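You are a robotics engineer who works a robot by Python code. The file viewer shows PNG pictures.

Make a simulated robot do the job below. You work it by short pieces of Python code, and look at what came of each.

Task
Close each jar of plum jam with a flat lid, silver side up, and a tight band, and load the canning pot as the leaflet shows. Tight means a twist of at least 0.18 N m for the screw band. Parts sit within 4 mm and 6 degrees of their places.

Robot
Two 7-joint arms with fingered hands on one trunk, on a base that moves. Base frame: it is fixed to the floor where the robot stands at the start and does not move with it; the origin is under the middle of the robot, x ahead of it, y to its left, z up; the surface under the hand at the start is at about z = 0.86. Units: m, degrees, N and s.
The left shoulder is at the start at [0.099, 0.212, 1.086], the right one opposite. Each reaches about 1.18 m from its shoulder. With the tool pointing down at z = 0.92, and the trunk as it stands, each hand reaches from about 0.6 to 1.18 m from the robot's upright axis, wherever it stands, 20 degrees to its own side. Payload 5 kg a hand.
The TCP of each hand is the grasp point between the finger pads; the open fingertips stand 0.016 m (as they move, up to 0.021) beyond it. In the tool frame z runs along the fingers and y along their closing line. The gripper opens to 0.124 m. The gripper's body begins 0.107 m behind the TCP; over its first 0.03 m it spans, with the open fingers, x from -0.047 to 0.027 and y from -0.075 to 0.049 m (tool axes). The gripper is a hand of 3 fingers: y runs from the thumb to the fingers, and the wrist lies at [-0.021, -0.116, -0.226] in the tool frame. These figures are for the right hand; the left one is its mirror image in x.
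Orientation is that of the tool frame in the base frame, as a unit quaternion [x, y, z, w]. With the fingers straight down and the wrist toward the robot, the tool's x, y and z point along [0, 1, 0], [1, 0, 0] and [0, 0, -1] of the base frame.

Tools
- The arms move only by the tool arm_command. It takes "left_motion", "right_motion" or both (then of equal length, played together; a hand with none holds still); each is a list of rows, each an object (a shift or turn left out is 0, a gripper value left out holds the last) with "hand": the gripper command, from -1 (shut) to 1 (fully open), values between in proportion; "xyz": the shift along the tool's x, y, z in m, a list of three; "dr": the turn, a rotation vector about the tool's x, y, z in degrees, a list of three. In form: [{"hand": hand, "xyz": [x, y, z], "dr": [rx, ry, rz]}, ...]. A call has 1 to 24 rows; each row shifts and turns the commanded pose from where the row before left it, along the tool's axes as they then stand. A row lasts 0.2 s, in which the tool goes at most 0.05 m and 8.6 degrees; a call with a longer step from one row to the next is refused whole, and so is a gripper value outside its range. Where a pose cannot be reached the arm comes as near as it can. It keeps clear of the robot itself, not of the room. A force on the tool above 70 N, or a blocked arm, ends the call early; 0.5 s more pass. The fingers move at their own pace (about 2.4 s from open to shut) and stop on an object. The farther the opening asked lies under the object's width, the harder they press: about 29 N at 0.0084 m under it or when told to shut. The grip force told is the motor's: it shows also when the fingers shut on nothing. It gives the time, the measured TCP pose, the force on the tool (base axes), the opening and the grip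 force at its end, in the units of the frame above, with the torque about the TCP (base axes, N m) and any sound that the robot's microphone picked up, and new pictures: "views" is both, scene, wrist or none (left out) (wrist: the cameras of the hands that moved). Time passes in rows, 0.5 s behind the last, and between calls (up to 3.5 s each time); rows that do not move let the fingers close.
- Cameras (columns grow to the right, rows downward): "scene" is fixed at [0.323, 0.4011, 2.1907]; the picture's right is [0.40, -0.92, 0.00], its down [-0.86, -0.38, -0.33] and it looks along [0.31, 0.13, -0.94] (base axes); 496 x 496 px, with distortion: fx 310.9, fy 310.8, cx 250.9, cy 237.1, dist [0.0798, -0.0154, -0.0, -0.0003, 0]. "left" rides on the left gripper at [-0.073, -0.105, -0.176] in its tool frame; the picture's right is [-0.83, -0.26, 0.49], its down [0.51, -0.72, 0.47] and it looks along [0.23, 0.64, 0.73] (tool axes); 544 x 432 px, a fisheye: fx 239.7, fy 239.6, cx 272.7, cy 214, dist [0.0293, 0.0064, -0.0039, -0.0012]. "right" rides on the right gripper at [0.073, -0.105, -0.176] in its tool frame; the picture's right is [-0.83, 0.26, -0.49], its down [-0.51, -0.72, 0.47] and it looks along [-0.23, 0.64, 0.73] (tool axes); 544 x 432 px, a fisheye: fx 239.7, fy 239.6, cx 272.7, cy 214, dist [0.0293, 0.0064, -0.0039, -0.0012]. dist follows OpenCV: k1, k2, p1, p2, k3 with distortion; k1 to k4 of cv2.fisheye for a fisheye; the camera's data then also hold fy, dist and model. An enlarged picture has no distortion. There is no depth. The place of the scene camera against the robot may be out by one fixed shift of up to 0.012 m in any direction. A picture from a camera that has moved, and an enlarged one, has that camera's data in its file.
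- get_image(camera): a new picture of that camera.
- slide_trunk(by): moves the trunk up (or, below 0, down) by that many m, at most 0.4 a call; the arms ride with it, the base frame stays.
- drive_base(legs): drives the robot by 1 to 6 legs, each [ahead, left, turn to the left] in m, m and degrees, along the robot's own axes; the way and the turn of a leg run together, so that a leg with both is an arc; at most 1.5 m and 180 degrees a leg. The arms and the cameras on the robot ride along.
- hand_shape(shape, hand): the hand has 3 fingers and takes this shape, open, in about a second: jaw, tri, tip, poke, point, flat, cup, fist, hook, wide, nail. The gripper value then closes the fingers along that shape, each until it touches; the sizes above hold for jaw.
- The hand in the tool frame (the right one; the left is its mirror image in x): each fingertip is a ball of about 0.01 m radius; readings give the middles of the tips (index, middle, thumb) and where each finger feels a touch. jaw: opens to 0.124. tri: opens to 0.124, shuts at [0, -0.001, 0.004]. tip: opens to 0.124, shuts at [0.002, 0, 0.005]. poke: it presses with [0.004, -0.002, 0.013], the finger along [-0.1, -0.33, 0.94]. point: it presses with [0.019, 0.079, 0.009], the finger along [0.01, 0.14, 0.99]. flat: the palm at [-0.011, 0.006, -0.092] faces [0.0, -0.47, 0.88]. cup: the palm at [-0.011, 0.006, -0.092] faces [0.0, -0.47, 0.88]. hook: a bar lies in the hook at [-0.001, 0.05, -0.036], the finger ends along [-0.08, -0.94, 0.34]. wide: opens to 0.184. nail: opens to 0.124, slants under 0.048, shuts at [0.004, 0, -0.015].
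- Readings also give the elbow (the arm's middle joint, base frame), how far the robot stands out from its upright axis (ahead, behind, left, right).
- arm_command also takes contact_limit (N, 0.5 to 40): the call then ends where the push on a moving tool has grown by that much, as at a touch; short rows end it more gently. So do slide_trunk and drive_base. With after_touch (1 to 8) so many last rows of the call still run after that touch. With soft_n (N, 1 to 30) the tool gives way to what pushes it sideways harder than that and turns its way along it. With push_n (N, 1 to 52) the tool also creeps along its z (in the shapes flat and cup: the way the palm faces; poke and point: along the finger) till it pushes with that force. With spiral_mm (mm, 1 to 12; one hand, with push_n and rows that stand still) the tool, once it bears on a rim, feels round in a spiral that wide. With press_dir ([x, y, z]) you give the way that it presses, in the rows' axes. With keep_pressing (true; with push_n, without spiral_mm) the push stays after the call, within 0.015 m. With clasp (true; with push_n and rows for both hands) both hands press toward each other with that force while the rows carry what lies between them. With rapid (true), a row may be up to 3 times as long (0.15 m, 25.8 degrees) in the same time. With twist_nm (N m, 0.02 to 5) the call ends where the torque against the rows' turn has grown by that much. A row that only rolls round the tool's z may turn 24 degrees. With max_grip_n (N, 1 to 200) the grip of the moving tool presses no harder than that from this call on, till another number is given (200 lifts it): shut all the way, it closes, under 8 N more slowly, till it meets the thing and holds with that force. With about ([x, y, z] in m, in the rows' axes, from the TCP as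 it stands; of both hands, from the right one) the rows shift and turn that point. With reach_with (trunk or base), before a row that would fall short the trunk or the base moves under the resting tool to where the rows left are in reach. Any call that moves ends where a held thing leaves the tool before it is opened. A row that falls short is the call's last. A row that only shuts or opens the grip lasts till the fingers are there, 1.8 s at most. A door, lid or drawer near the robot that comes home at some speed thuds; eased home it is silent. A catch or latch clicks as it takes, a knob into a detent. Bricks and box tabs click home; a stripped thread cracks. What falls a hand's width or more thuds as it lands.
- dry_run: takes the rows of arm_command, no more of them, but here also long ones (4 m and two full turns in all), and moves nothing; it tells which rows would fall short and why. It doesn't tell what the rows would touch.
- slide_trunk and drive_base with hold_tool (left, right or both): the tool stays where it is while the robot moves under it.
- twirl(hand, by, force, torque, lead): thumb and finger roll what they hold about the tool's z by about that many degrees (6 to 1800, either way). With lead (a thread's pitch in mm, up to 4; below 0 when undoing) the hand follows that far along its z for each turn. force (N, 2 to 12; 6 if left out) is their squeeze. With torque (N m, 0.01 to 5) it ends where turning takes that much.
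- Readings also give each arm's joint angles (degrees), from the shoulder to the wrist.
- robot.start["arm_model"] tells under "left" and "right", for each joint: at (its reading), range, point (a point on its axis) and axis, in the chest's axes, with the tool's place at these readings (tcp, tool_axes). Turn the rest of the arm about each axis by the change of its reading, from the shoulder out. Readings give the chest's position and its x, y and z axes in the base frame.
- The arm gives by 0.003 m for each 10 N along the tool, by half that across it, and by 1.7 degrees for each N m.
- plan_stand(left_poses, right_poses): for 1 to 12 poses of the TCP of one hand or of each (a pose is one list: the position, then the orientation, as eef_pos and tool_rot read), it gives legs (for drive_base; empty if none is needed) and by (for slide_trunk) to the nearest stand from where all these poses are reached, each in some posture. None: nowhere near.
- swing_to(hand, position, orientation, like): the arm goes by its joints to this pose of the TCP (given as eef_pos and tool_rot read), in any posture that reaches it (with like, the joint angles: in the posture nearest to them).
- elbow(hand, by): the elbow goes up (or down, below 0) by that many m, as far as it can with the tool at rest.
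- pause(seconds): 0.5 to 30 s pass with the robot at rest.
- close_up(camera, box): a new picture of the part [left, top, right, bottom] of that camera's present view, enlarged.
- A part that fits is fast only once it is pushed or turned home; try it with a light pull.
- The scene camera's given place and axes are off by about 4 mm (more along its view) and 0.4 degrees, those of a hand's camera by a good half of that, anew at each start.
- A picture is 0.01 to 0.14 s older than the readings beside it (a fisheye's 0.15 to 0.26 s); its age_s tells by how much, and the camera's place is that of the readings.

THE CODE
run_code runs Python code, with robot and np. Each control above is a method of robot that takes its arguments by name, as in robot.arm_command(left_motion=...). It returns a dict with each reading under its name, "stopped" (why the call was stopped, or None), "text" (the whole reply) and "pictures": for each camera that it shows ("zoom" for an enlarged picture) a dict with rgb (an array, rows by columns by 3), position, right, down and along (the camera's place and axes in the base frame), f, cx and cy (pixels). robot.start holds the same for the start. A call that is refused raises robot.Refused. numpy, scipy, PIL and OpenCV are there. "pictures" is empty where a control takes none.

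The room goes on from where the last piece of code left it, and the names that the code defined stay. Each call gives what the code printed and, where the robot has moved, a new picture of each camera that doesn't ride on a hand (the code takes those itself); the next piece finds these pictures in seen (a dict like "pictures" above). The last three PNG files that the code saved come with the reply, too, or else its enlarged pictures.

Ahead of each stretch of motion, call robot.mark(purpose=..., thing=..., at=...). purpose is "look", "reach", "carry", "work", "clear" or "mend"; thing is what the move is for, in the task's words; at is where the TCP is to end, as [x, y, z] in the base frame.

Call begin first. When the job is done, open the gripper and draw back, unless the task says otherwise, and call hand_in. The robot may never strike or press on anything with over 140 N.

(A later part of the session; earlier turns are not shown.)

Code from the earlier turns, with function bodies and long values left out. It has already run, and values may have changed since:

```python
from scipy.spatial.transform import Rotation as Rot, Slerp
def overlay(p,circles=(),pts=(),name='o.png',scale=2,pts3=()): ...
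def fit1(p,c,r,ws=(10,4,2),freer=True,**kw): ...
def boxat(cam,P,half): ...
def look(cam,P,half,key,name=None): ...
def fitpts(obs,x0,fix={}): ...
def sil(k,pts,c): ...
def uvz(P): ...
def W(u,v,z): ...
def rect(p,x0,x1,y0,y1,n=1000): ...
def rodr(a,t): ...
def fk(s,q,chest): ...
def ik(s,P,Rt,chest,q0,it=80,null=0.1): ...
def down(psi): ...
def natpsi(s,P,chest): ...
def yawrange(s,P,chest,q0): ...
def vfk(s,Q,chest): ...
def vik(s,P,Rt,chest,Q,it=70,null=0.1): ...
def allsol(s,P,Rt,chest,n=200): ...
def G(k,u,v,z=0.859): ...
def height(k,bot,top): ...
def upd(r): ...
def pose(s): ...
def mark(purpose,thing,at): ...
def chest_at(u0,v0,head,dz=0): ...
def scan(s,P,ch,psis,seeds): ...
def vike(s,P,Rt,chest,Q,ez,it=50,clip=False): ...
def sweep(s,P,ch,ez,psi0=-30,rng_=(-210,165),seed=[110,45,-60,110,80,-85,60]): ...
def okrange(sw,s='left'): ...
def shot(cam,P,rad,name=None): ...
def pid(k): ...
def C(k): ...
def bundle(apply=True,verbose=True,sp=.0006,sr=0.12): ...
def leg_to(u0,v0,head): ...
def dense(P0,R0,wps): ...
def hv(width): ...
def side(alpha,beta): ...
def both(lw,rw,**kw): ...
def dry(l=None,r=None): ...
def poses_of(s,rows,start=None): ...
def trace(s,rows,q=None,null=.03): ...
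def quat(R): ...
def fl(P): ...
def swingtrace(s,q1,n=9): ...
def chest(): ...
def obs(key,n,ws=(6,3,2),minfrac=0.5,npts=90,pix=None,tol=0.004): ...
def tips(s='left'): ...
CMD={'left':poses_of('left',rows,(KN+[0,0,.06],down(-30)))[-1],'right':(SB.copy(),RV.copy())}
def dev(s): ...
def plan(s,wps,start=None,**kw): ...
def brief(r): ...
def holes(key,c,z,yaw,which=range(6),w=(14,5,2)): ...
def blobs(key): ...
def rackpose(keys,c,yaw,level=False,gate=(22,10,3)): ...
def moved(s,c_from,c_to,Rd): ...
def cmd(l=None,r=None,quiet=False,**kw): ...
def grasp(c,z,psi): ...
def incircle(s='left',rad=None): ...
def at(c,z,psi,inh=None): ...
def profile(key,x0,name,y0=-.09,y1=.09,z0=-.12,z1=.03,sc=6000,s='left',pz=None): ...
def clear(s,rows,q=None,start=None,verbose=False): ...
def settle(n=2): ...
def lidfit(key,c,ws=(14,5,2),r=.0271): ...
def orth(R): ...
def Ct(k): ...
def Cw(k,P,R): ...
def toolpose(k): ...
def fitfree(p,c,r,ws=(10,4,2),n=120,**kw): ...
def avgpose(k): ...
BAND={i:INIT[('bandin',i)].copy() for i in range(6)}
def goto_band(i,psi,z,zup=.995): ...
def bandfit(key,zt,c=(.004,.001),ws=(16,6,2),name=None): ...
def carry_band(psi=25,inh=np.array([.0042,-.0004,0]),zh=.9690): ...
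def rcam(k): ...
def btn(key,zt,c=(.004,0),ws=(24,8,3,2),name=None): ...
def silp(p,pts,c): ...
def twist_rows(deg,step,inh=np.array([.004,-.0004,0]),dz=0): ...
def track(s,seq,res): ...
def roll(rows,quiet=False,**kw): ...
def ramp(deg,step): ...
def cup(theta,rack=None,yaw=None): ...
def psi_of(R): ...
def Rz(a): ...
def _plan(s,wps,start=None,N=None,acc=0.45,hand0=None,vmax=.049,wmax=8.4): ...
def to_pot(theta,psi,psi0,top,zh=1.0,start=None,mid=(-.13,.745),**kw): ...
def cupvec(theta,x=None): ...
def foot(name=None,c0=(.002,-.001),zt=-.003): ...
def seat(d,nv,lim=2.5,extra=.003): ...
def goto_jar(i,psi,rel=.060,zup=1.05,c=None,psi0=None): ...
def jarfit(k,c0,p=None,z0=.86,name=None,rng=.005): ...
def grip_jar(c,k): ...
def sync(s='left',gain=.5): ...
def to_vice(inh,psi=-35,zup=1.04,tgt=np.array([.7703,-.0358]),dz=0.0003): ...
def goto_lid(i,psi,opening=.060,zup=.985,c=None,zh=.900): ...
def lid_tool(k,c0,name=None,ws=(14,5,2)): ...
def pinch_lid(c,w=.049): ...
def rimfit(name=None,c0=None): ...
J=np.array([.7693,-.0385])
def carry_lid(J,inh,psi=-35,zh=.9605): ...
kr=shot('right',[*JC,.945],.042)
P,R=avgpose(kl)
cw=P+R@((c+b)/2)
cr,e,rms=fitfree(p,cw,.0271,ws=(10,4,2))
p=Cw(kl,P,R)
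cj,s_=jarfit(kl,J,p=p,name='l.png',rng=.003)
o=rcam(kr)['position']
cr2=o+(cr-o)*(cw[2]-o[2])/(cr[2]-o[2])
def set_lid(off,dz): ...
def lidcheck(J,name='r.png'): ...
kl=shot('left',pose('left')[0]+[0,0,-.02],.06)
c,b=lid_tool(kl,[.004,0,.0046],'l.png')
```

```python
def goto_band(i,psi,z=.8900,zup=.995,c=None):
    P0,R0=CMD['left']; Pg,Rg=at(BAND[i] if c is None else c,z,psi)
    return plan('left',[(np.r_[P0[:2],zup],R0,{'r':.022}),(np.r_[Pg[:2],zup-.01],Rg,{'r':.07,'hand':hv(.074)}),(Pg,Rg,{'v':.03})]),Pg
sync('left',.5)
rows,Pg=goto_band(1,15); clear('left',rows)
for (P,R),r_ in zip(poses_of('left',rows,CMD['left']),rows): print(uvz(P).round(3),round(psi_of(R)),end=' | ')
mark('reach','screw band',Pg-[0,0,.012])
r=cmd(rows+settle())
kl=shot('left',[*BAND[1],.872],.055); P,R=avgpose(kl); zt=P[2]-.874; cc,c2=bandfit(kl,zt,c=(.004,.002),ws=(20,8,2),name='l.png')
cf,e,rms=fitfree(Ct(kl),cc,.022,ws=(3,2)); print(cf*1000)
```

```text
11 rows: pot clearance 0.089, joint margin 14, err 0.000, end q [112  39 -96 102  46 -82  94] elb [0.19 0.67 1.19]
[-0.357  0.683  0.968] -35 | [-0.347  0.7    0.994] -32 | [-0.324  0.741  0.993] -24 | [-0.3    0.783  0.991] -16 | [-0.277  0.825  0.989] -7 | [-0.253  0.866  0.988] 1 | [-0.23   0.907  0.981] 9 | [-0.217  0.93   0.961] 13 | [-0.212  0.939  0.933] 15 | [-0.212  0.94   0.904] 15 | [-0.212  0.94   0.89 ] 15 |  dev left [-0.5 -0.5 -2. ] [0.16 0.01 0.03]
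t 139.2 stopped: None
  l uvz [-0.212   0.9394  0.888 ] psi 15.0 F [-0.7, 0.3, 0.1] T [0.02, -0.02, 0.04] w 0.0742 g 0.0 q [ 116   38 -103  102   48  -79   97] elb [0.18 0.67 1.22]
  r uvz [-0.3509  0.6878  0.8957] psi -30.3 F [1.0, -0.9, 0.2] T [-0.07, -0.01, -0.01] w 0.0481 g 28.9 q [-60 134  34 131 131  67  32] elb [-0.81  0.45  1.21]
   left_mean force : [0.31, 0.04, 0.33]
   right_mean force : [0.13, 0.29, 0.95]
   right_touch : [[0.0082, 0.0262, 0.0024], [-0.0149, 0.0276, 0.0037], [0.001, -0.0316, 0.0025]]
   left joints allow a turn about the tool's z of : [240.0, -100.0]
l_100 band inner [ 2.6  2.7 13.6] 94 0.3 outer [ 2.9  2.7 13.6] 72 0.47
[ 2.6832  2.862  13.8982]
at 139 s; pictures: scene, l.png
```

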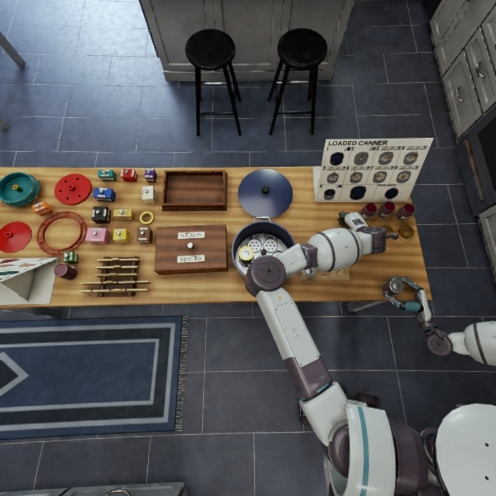

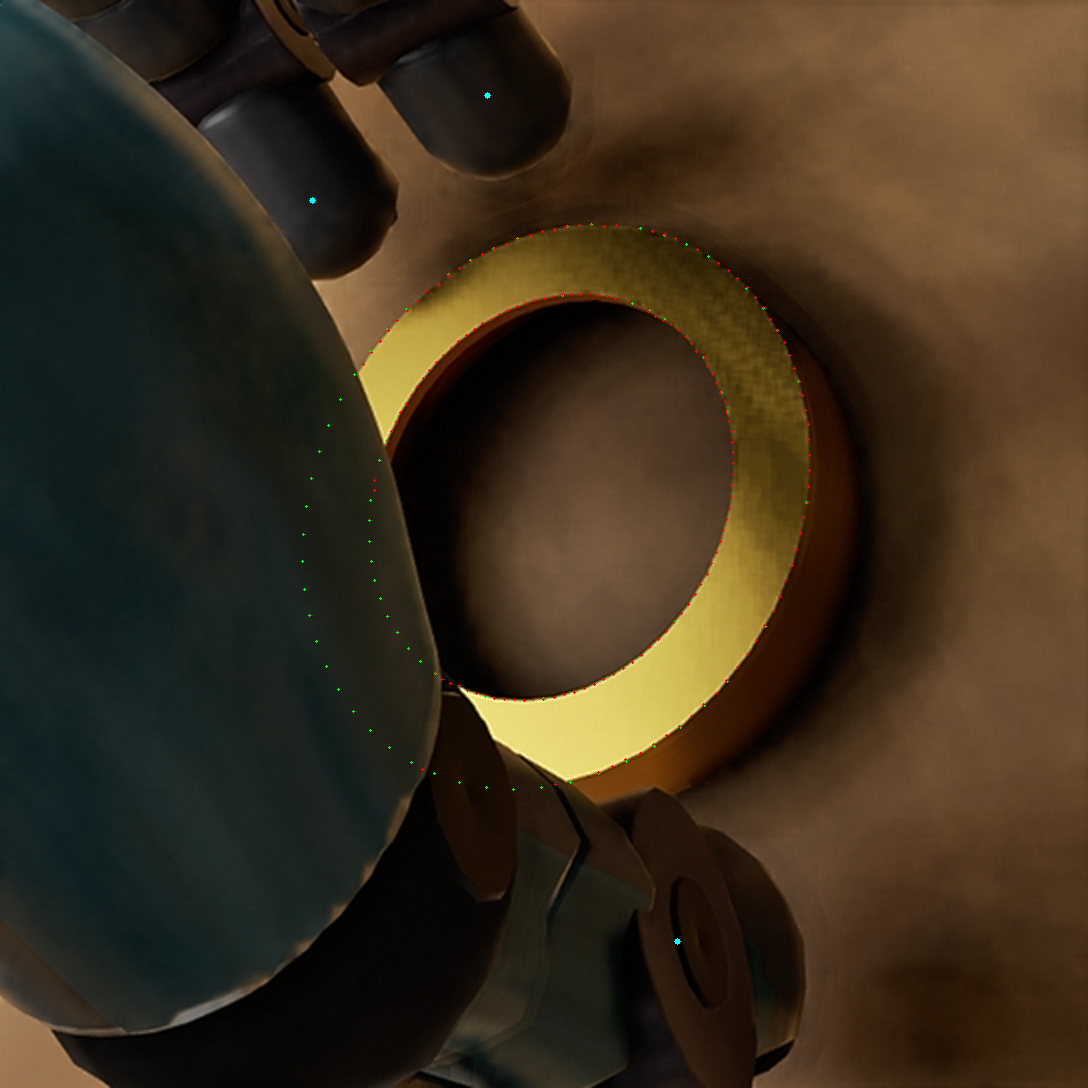

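```python
def grip_band(c,zt=.0034):
    d=np.array(c)-[.004,-.0004,zt]; P0,R0=CMD['left']
    rows=plan('left',[(P0+R0@d,R0,{'v':.005})])
    return cmd(rows+[{'hand':hv(.050)}]+settle(1),contact_limit=3)
sync('left',.5)
r=grip_band([.0027,.0028,.0138])
kl=shot('left',pose('left')[0],.05); cc,c2=bandfit(kl,.0034,c=(.004,0),name='l.png'); cf,e,rms=fitfree(Ct(kl),cc,.022,ws=(3,2)); print(cf*1000)
```

```text
dev left [-2.1  0.3 -0.4] [0.08 0.01 0.01]
t 141.9 stopped: None
  l uvz [-0.2143  0.9433  0.8782] psi 15.0 F [-0.7, 0.1, -0.4] T [0.03, 0.02, -0.01] w 0.0512 g 7.3 q [ 115   38 -103  101   48  -78   97] elb [0.18 0.67 1.21]
  r uvz [-0.351   0.6879  0.8957] psi -30.3 F [0.2, 0.6, 0.1] T [-0.08, -0.05, 0.01] w 0.0481 g 28.8 q [-60 134  34 131 131  67  32] elb [-0.81  0.45  1.21]
   left_mean force : [0.03, 0.16, 0.0]
   left_touch : [[-0.0046, 0.0282, 0.0051], [0.014, 0.0299, 0.0049], [0.002, -0.0285, 0.003]]
   right_mean force : [0.15, 0.37, 0.0]
   right_touch : [[0.0069, 0.0267, 0.0019], [-0.0151, 0.0269, 0.0036], [0.0007, -0.0312, 0.0014]]
   left joints allow a turn about the tool's z of : [230.0, -100.0]
l_101 band inner [8.1 0.8 3.4] 66 0.39 outer [8.2 1.  3.4] 45 0.44
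[8.3481 1.4224 4.4063]
at 142 s; pictures: scene, l.png
```

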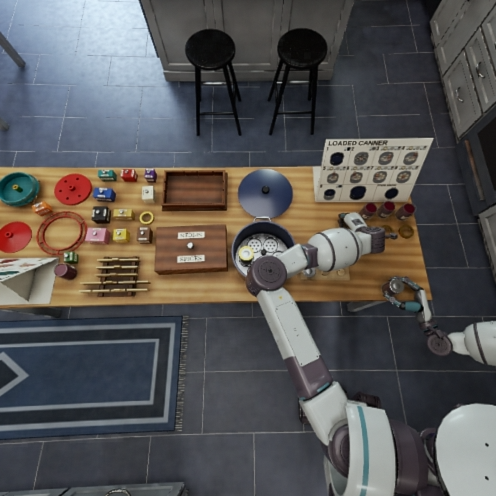

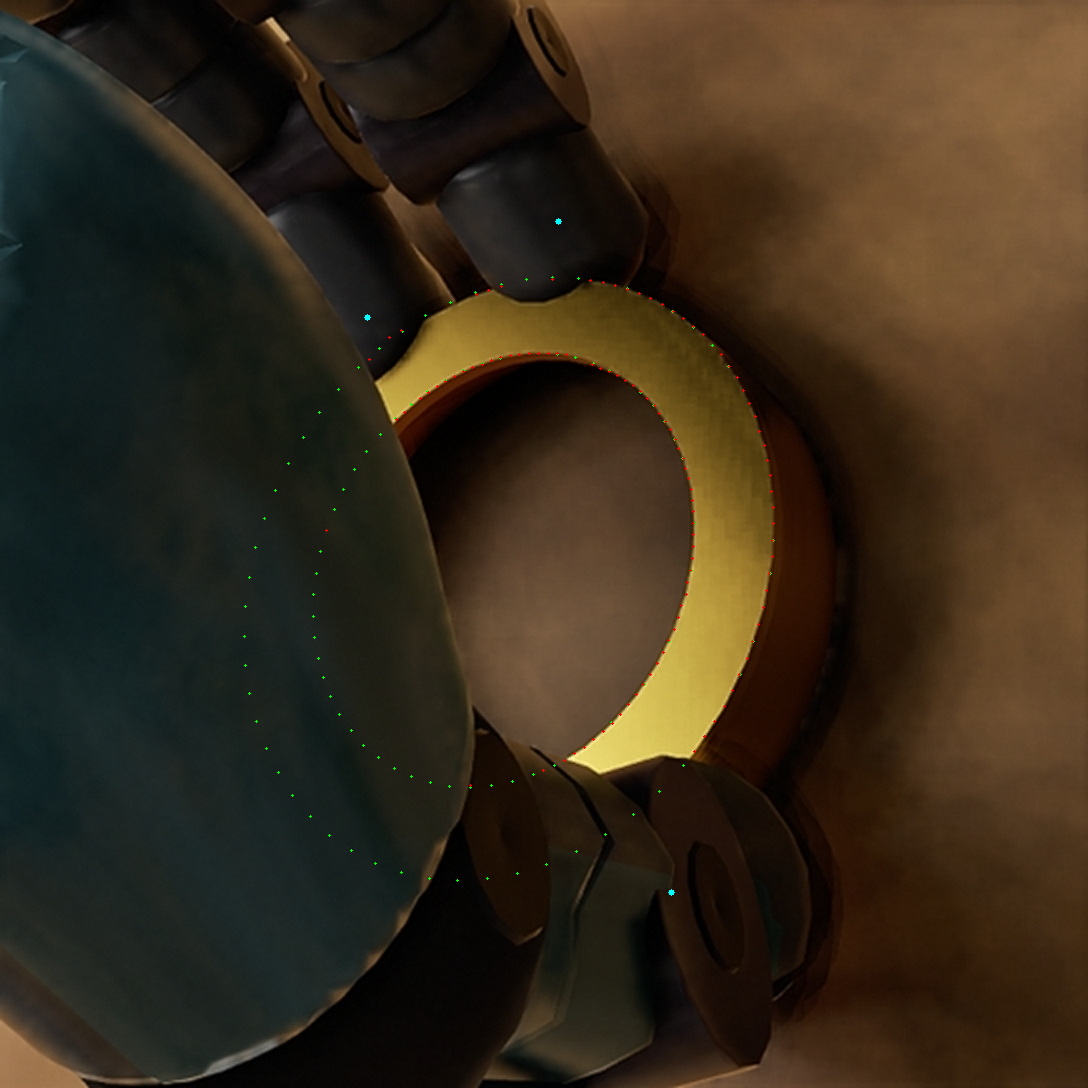

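```python
def carry_band(J,inh,psi=30,zh=.9690):
    P0,R0=CMD['left']; Rh=Rz(psi-psi_of(R0))@R0; Ph=np.r_[J,zh]-Rh@np.r_[inh[:2],0]
    return plan('left',[(P0+[0,0,.01],R0,{'v':.01}),(np.r_[P0[:2],.985],R0,{'r':.06,'v':.04}),(Ph+[0,0,.03],Rh,{'r':.025}),(Ph,Rh,{'v':.02})])+settle(),Ph
sync('left',.6)
rows,Ph=carry_band(J+[.0004,-.0004],np.array([.0083,.0012])); clear('left',rows)
for (P,R),r_ in zip(poses_of('left',rows,CMD['left']),rows): print(uvz(P).round(3),round(psi_of(R)),end=' | ')
mark('carry','screw band onto the jar',Ph-[0,0,.013])
r=cmd(rows)
def band_over(J,c0,zt=.004):
    kl=shot('left',pose('left')[0]+[0,0,-.01],.05); P,R=avgpose(kl)
    cc,c2=bandfit(kl,zt,c=c0,name='l.png'); cf,e,rms=fitfree(Ct(kl),cc,.022,ws=(3,2)); print('free',(cf*1000).round(1))
    lt=R.T@(np.r_[J,.9463]-P); b=btn(kl,lt[2],c=lt[:2],name='l2.png'); print('jar by pose in tool',(lt*1000).round(1))
    bw=P+R@cc; kr=shot('right',[*J,.953],.045); p=rcam(kr); cr,e,rms=fitfree(p,bw,.022,ws=(12,4,2)); o=p['position']; cr2=o+(cr-o)*(bw[2]-o[2])/(cr[2]-o[2])
    print('band by left',bw,'by right',cr,len(e),round(rms,2),'at left z',cr2); overlay(p,[(cr,.022),(cr,.0305),(cr-[0,0,.014],.0305),(np.r_[J,.9463],.0271)],pts=e,name='r.png')
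    print('offset to lid',((R@(b-[.0004,0,0]-cc))*1000).round(1),'to jar (left)',((J-bw[:2])*1000).round(1),'(right)',((J-cr2[:2])*1000).round(1),'tilt',np.degrees(R[:2,2]).round(2))
    return cc,b
cc,b=band_over(J,(.0083,.0012))
```

```text
14 rows: pot clearance 0.099, joint margin 4, err 0.000, end q [ 126   17 -103  121   69 -107  141] elb [0.01 0.71 1.29]
[-0.213  0.943  0.887] 15 | [-0.213  0.943  0.905] 15 | [-0.214  0.943  0.941] 15 | [-0.221  0.93   0.974] 16 | [-0.242  0.893  0.988] 18 | [-0.265  0.853  0.99 ] 20 | [-0.289  0.813  0.992] 23 | [-0.312  0.772  0.994] 25 | [-0.335  0.732  0.997] 27 | [-0.353  0.7    0.997] 29 | [-0.36   0.689  0.982] 30 | [-0.36   0.689  0.969] 30 | [-0.36   0.689  0.969] 30 | [-0.36   0.689  0.969] 30 |  dev left [ 1.9  0.5 -1.1] [0.03 0.02 0.06]
t 145.2 stopped: None
  l uvz [-0.3581  0.6891  0.9679] psi 30.1 F [-0.8, 0.6, -0.6] T [-0.01, -0.01, -0.01] w 0.0516 g 8.0 q [ 132   16 -108  121   72 -101  143] elb [0.   0.7  1.33]
  r uvz [-0.3508  0.6881  0.8957] psi -30.3 F [1.7, 1.0, 0.7] T [-0.06, -0.03, 0.04] w 0.048 g 29.2 q [-60 134  34 131 131  67  32] elb [-0.81  0.45  1.21]
   left_mean force : [0.14, 0.0, -0.56]
   left_touch : [[-0.0049, 0.027, 0.0052], [0.0138, 0.0292, 0.005], [0.003, -0.0291, 0.0028]]
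   right_mean force : [0.53, 0.44, 0.31]
   right_touch : [[0.008, 0.0259, 0.0019], [-0.0152, 0.0267, 0.004], [-0.0006, -0.0311, 0.0006]]
   left joints allow a turn about the tool's z of : [110.0, -30.0]
l_102 band inner [8.2 0.  4. ] 70 0.49 outer [8.4 0.3 4. ] 48 0.4
free [ 8.  -0.4  3.3]
l_102 button [ 7.   0.2 21.5] 83 0.46 r 12.97
jar by pose in tool [ 7.2  0.6 21.5]
band by left [ 0.7682 -0.0383  0.9638] by right [ 0.7723 -0.033   0.9631] 70 0.63 at left z [ 0.7701 -0.0358  0.9638]
offset to lid [  1.3  -0.8 -17.5] to jar (left) [ 1.1 -0.2] (right) [-0.8 -2.7] tilt [-0.21 -0.03]
at 145 s; pictures: scene, l.png, l2.png, r.png
```

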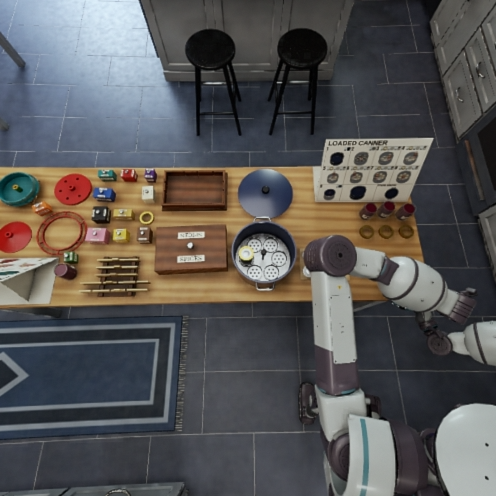

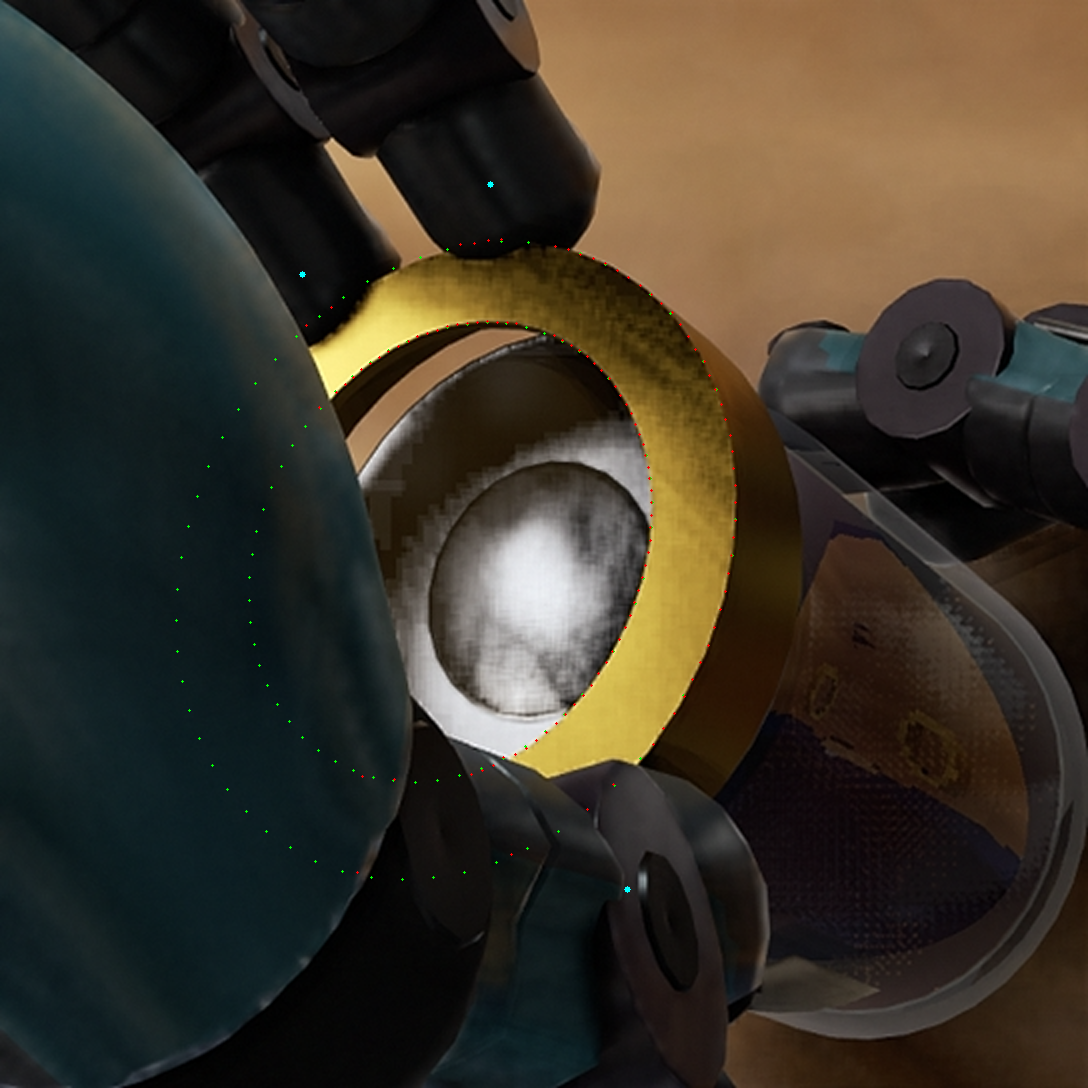

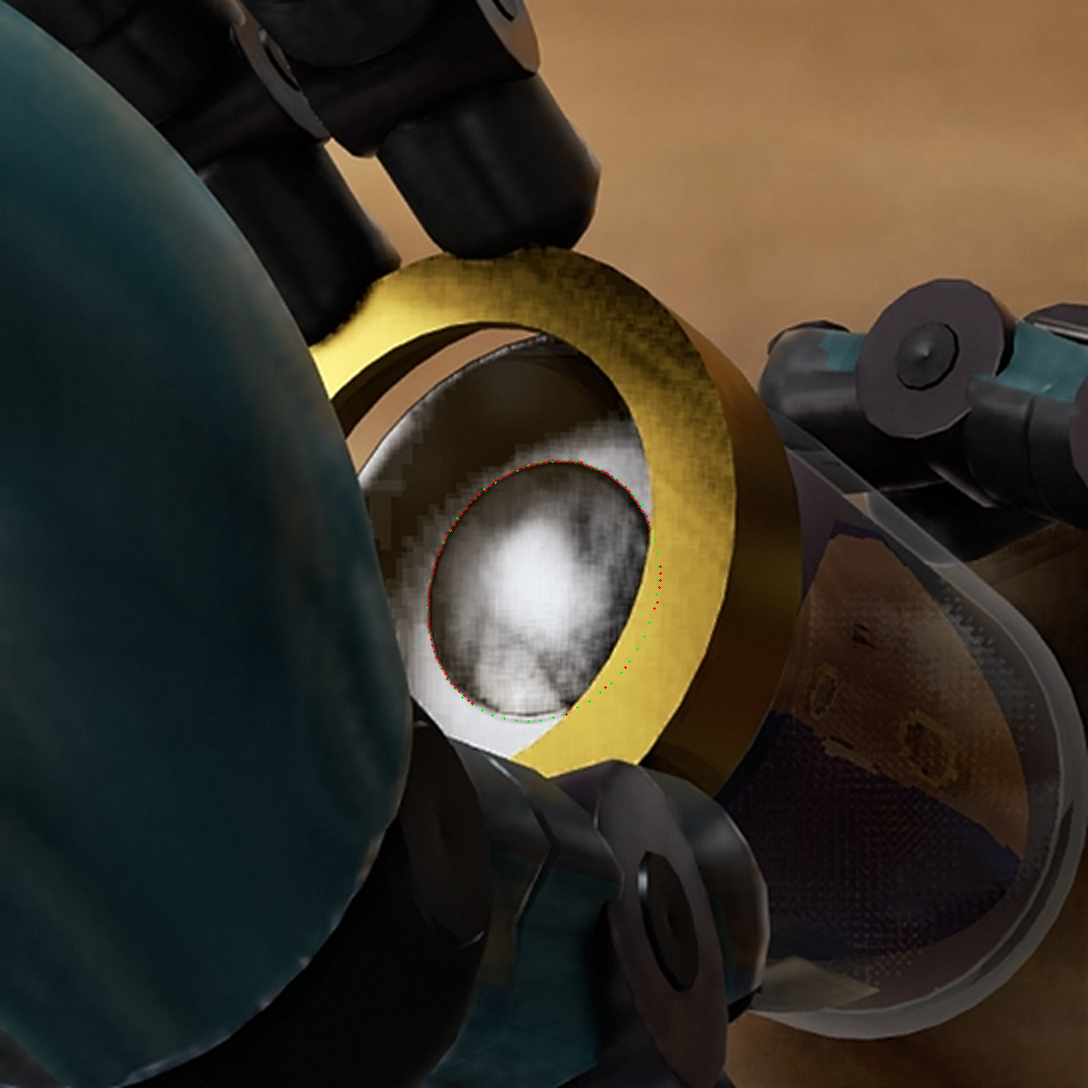

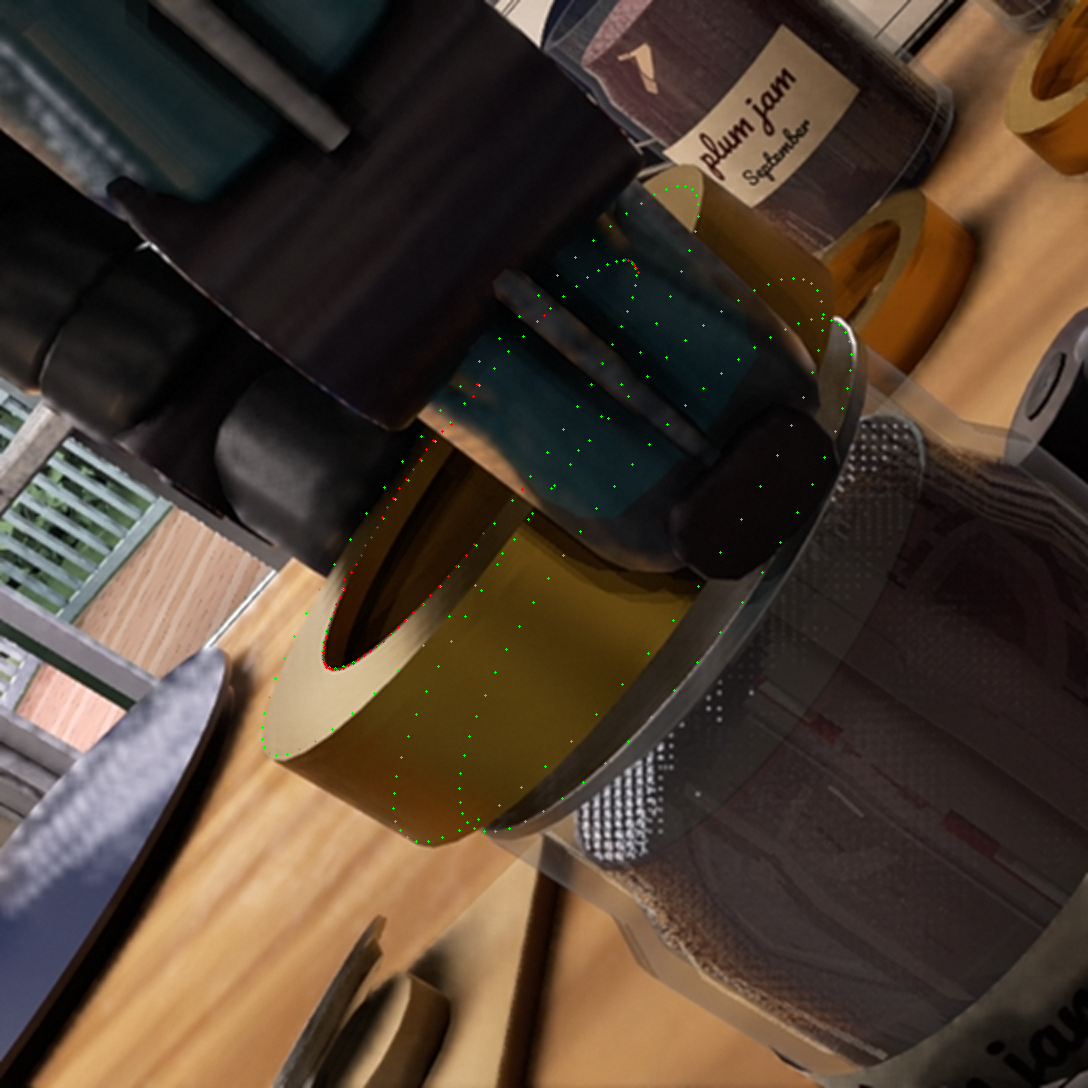

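```python
def set_band(off,zend=.9535):
    P0,R0=CMD['left']; dz=zend-pose('left')[0][2]; n=int(np.ceil((-dz-.001)/.003))
    rows=[{'xyz':fl(R0.T@[off[0],off[1],-.001])}]+[{'xyz':fl(R0.T@[0,0,(dz+.001)/n])} for _ in range(n)]
    return cmd(rows,contact_limit=3)
sync('left',.5)
r=set_band([.0008,-.0004])
kl=shot('left',pose('left')[0]+[0,0,-.01],.05); cc,c2=bandfit(kl,.0036,c=(.008,0),name='l.png'); P,R=avgpose(kl); lt=R.T@(np.r_[J,.9463]-P); b=btn(kl,lt[2],c=lt[:2]); print(lt*1000)
kr=shot('right',[*J,.948],.045,'r.png')
```

```text
dev left [ 0.5  0.4 -0. ] [-0.06  0.09 -0.08]
t 147.2 stopped: stopped in row 6 (left hand): the force on the tool changed by as much as was asked; the commanded pose now lies on the row's line, as far along as the tool got
  l uvz [-0.3592  0.6898  0.9557] psi 30.0 F [-0.4, 0.2, 0.1] T [0.02, -0.01, 0.04] w 0.0511 g 8.9 q [ 131   15 -109  120   71 -100  144] elb [0.   0.7  1.32]
  r uvz [-0.3509  0.6877  0.8957] psi -30.3 F [0.5, 0.1, 0.1] T [-0.09, -0.04, 0.0] w 0.048 g 29.1 q [-60 134  34 131 131  67  32] elb [-0.81  0.45  1.21]
   left_touch : [[-0.0041, 0.0276, 0.0053], [0.014, 0.0286, 0.0043], [0.0015, -0.0283, 0.003]]
   right_touch : [[0.0079, 0.0261, 0.0019], [-0.0153, 0.0256, 0.0041], [0.0005, -0.0308, 0.0007]]
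   left joints allow a turn about the tool's z of : [110.0, -30.0]
   stopped in row 6 (left hand) : the force on the tool changed by as much as was asked; the commanded pose now lies on the row's line, as far along as the tool got
l_104 band inner [ 9.  -0.1  3.6] 65 0.45 outer [ 9.2 -0.1  3.6] 53 0.38
l_104 button [ 8.3 -0.7  9. ] 96 0.49 r 13.01
[8.2872 0.084  9.0446]
at 147 s; pictures: scene, l.png, r.png
```

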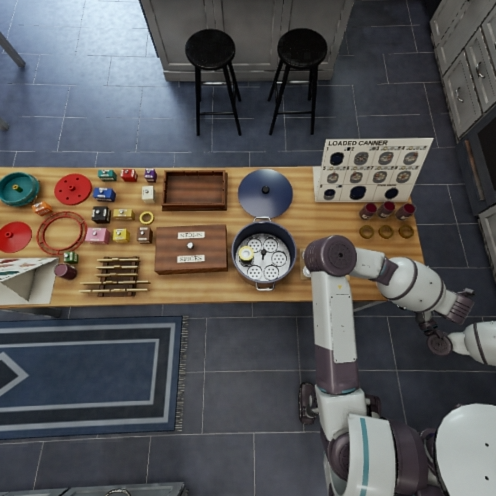

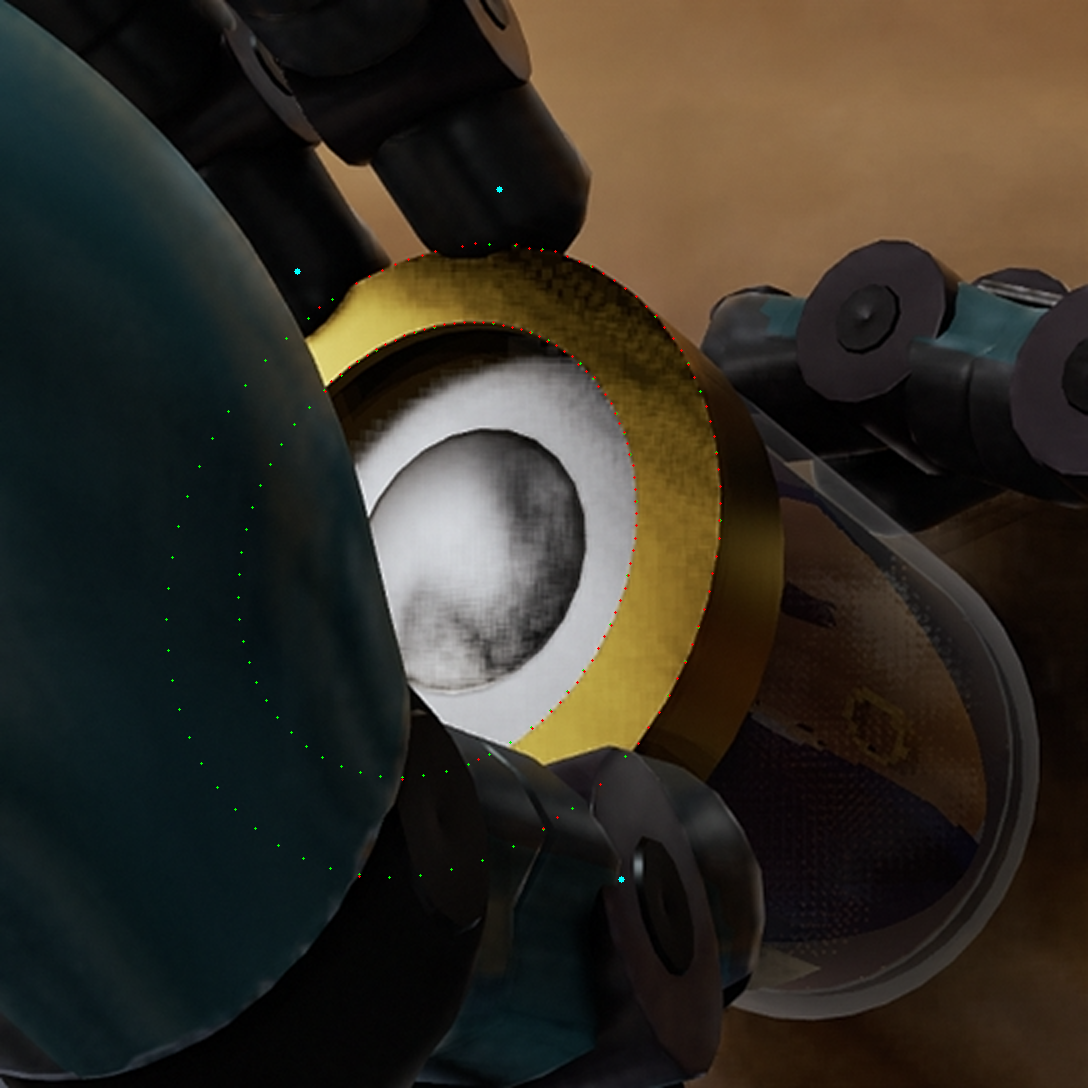

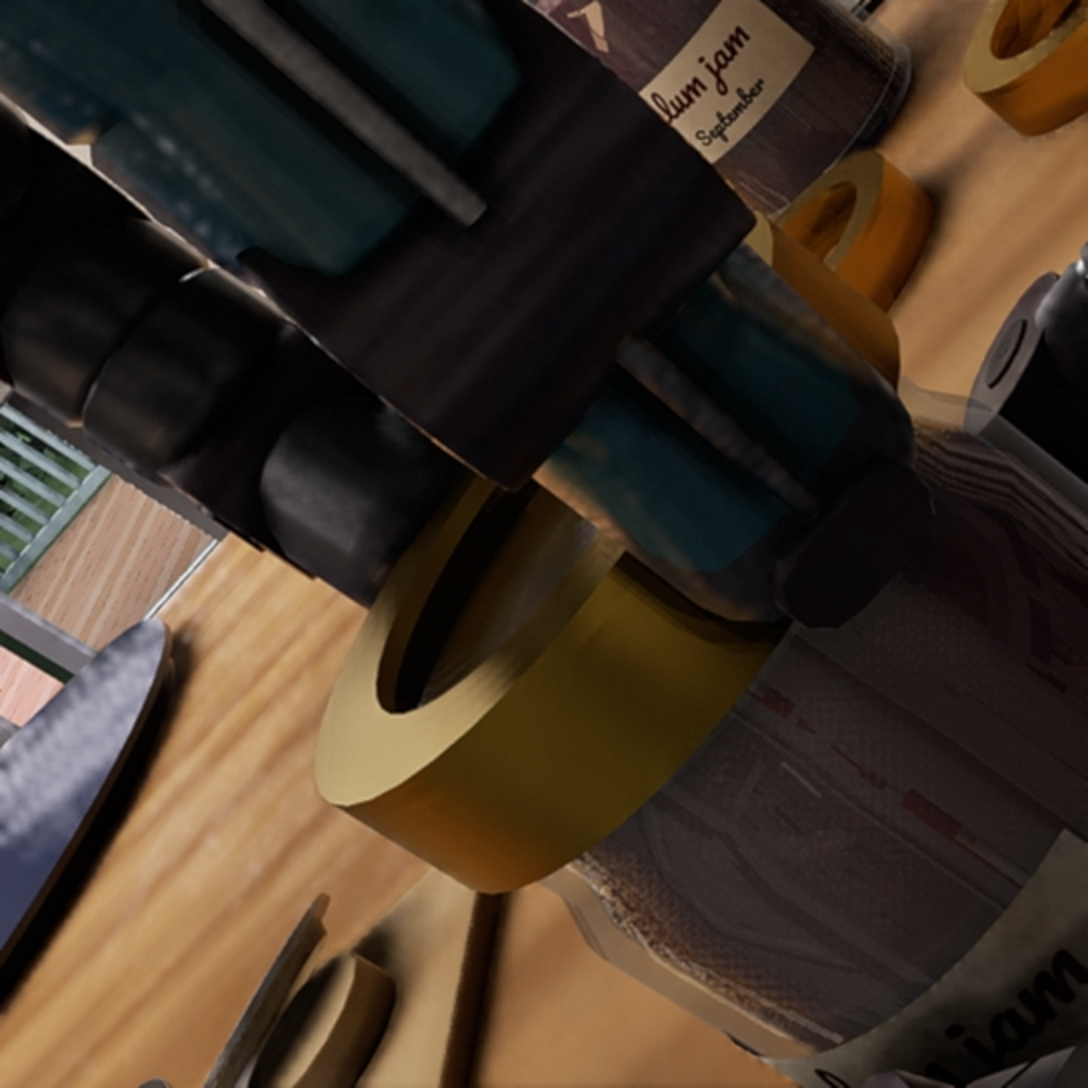

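```python
AB=np.array([.0089,-.0002,0])
mark('work','screw band on jar of plum jam',CMD['left'][0])
r=roll(ramp(240,16),push_n=3,twist_nm=.25)
kl=shot('left',pose('left')[0]+[0,0,-.01],.05); cc,c2=bandfit(kl,.0036,c=(.008,0),name='l.png'); cf,e,rms=fitfree(Ct(kl),cc,.022,ws=(3,2)); print(cf*1000)
kr=shot('right',[*J,.945],.045); p=rcam(kr); c,e,rms=fitfree(p,[*J,.9505],.022,ws=(14,5,2)); print('r inner',c,len(e),rms); overlay(p,[(c,.022),(c,.0305),(c-[0,0,.014],.0305)],pts=e,name='r.png')
```

```text
Traceback (most recent call last):
  File "code118", line 4, in <module>
    r=roll(ramp(240,16),push_n=3,twist_nm=.25)
  File "code85", line 14, in roll
    res=upd(robot.arm_command(left_motion=rows,about=fl(AB),**kw)); P,R=CMD['left']
            ~~~~~~~~~~~~~~~~~^^^^^^^^^^^^^^^^^^^^^^^^^^^^^^^^^^^^
Refused: row 2 steps farther than a row can; nothing moved
at 147 s; pictures: scene
```

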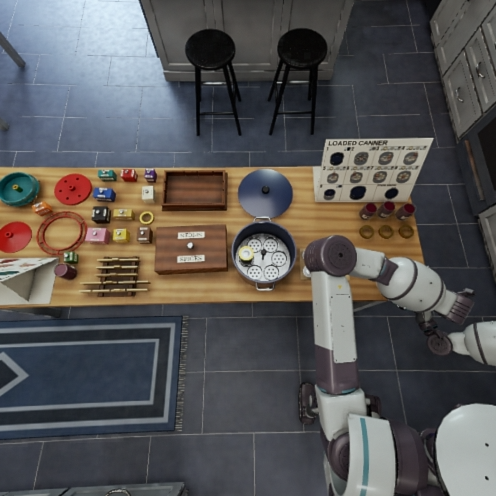

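```python
try:
    r=roll(ramp(240,12),push_n=3,twist_nm=.25)
except robot.Refused as ex:
    print('refused',ex); r=None
if r:
    kl=shot('left',pose('left')[0]+[0,0,-.01],.05); cc,c2=bandfit(kl,.0036,c=(.008,0),name='l.png'); cf,e,rms=fitfree(Ct(kl),cc,.022,ws=(3,2)); print(cf*1000)
    kr=shot('right',[*J,.945],.045); p=rcam(kr); c,e,rms=fitfree(p,[*J,.9505],.022,ws=(14,5,2)); print('r inner',c,len(e),rms); overlay(p,[(c,.022),(c,.0305),(c-[0,0,.014],.0305)],pts=e,name='r.png')
```

```text
dev [-1.   0.3  0.5] [-0.    0.09 -0.17]
t 151.9 stopped: None
  l uvz [-0.3453  0.6894  0.9518] psi 149.9 F [-0.5, -0.2, 1.7] T [-0.04, 0.04, -0.01] w 0.0525 g 8.6 q [ 117   17  -96   93  120 -105 -122] elb [0.01 0.71 1.22]
  r uvz [-0.3509  0.688   0.8958] psi -30.2 F [0.6, 0.9, 0.7] T [-0.03, 0.04, -0.07] w 0.0475 g 29.5 q [-60 134  34 131 131  67  32] elb [-0.81  0.45  1.21]
   left_touch : [[-0.0054, 0.0259, 0.004], [0.0141, 0.0286, 0.0039], [0.0033, -0.0291, 0.0025]]
   right_touch : [[0.0085, 0.0256, 0.0014], [-0.0145, 0.0262, 0.004], [0.0007, -0.0315, 0.0006]]
   left joints allow a turn about the tool's z of : [60.0, -270.0]
l_106 band inner [10.1  0.5  3.6] 62 0.48 outer [10.2  0.6  3.6] 57 0.34
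[ 9.6232 -0.3708  2.0527]
r inner [ 0.7681 -0.04    0.9507] 116 0.23551279450973753
at 152 s; pictures: scene, l.png, r.png
```

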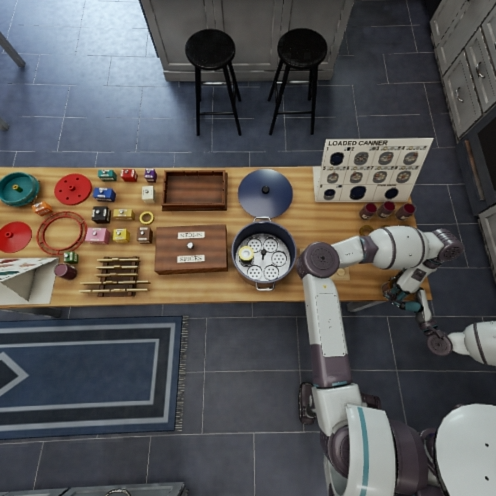

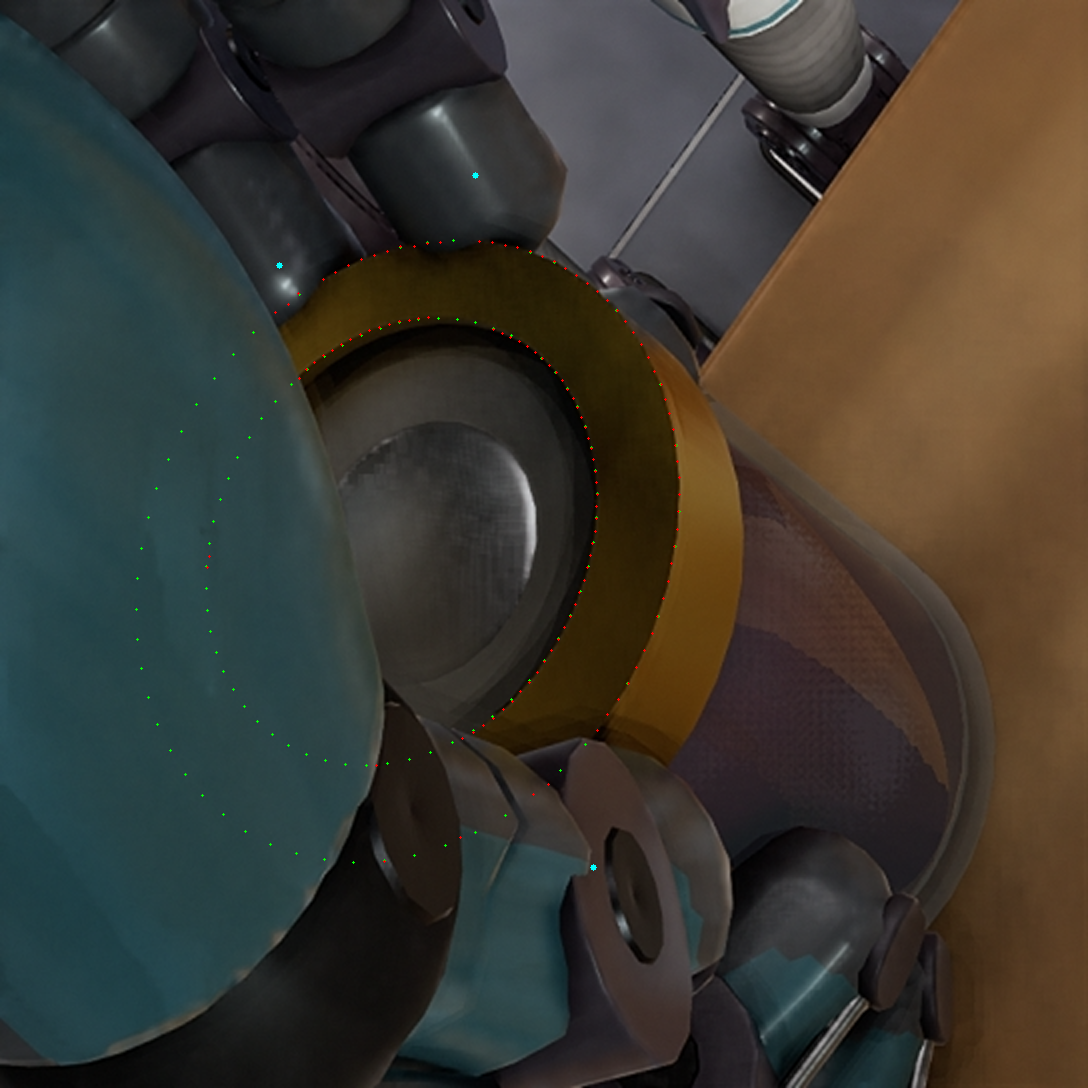

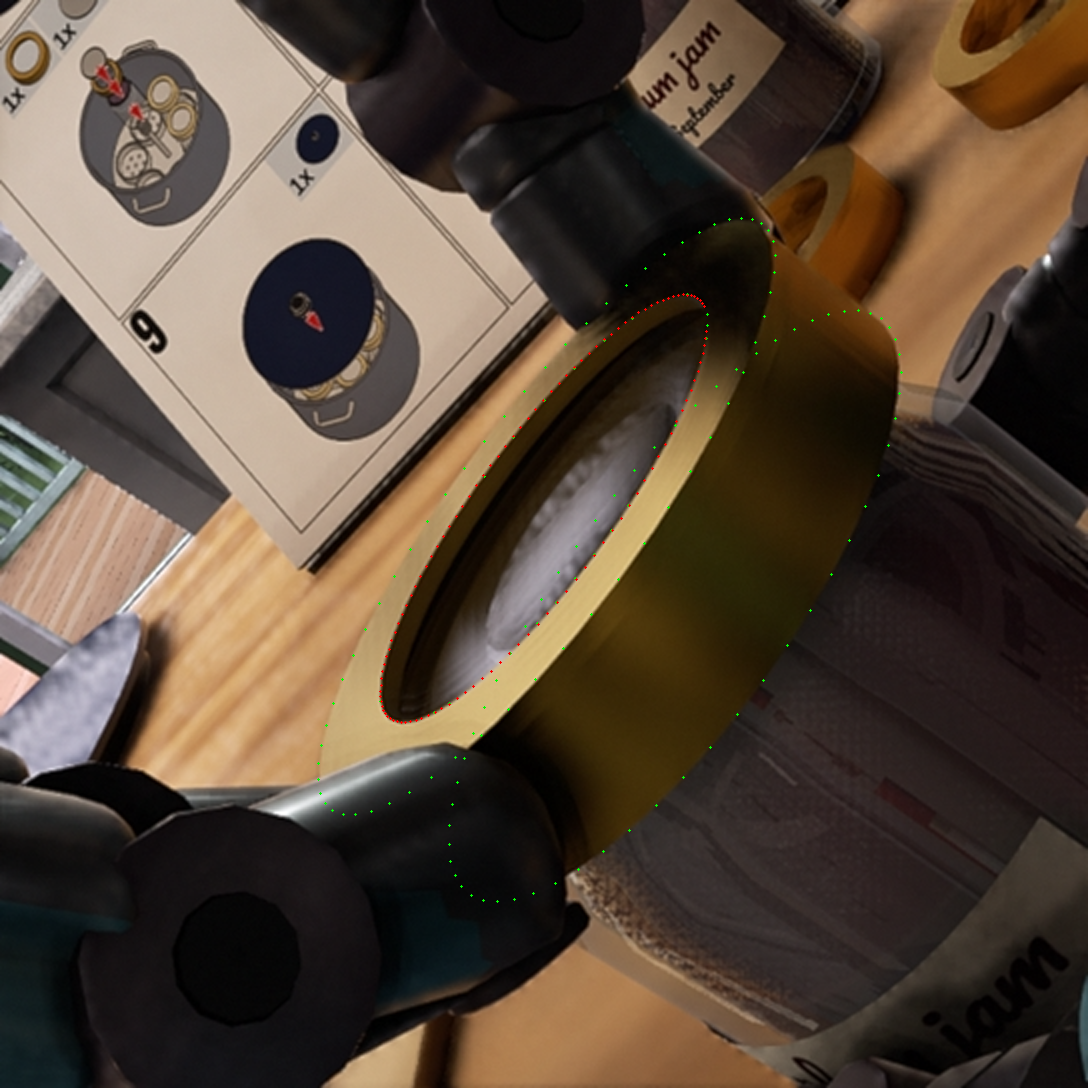

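```python
def rows_from(seq,start):
    rows=[]; P,R=start
    for P2,R2 in seq:
        rows.append({'xyz':fl(R.T@(P2-P)),'dr':fl(np.degrees(Rot.from_matrix(R.T@R2).as_rotvec()))}); P,R=P2,R2
    return rows
def regrip(c_tool,deg=240,zend=.9475,inh=np.array([.0035,-.0006,0]),step=20):
    P0,R0=CMD['left']; c=P0+R0@np.r_[c_tool[:2],0]; dz=zend-pose('left')[0][2]
    w=np.array([abs(r['dr'][2]) for r in ramp(deg,step)]); fs=np.cumsum(w)/w.sum(); seq=[]
    for f_ in fs:
        s=min(1,f_/.3); R=Rz(deg*f_)@R0; ih=np.r_[c_tool[:2],0]*(1-s)+inh*s; seq.append((c+[0,0,dz*f_]-R@ih,R))
    return [{'hand':hv(.074)}]+rows_from(seq,(P0,R0))+settle()
sync('left',.5)
rows=regrip(np.array([.0097,-.0002])); print(len(rows))
r=cmd(rows,rapid=True)
kl=shot('left',pose('left')[0]+[0,0,-.01],.05); P,R=avgpose(kl); cc,c2=bandfit(kl,P[2]-.9507,c=(.004,0),name='l.png'); cf,e,rms=fitfree(Ct(kl),cc,.022,ws=(3,2)); print(cf*1000)
```

```text
16
 dev left [-0.1  1.4 -1.1] [ 0.18 -0.03 -0.25]
t 156.9 stopped: None
  l uvz [-0.3562  0.6882  0.9462] psi 29.7 F [-0.1, 0.4, 0.1] T [-0.02, 0.02, -0.01] w 0.073 g 0.1 q [ 124   18 -104  121   66 -106  142] elb [0.02 0.71 1.27]
  r uvz [-0.3512  0.6881  0.8956] psi -30.3 F [0.2, -0.1, -0.1] T [-0.07, -0.06, -0.05] w 0.0469 g 28.9 q [-60 134  34 131 131  67  32] elb [-0.81  0.45  1.21]
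   left_mean force : [-0.59, 0.22, -0.59]
   right_mean force : [0.33, 0.24, 0.45]
   right_touch : [[0.0091, 0.0262, 0.0023], [-0.0149, 0.0266, 0.004], [-0.0006, -0.0311, 0.0011]]
   left joints allow a turn about the tool's z of : [110.0, -30.0]
l_108 band inner [ 2.6 -1.7 -5.3] 77 0.31 outer [ 2.8 -1.7 -5.3] 65 0.33
[ 2.4378 -2.0686 -5.8885]
at 157 s; pictures: scene, l.png
```

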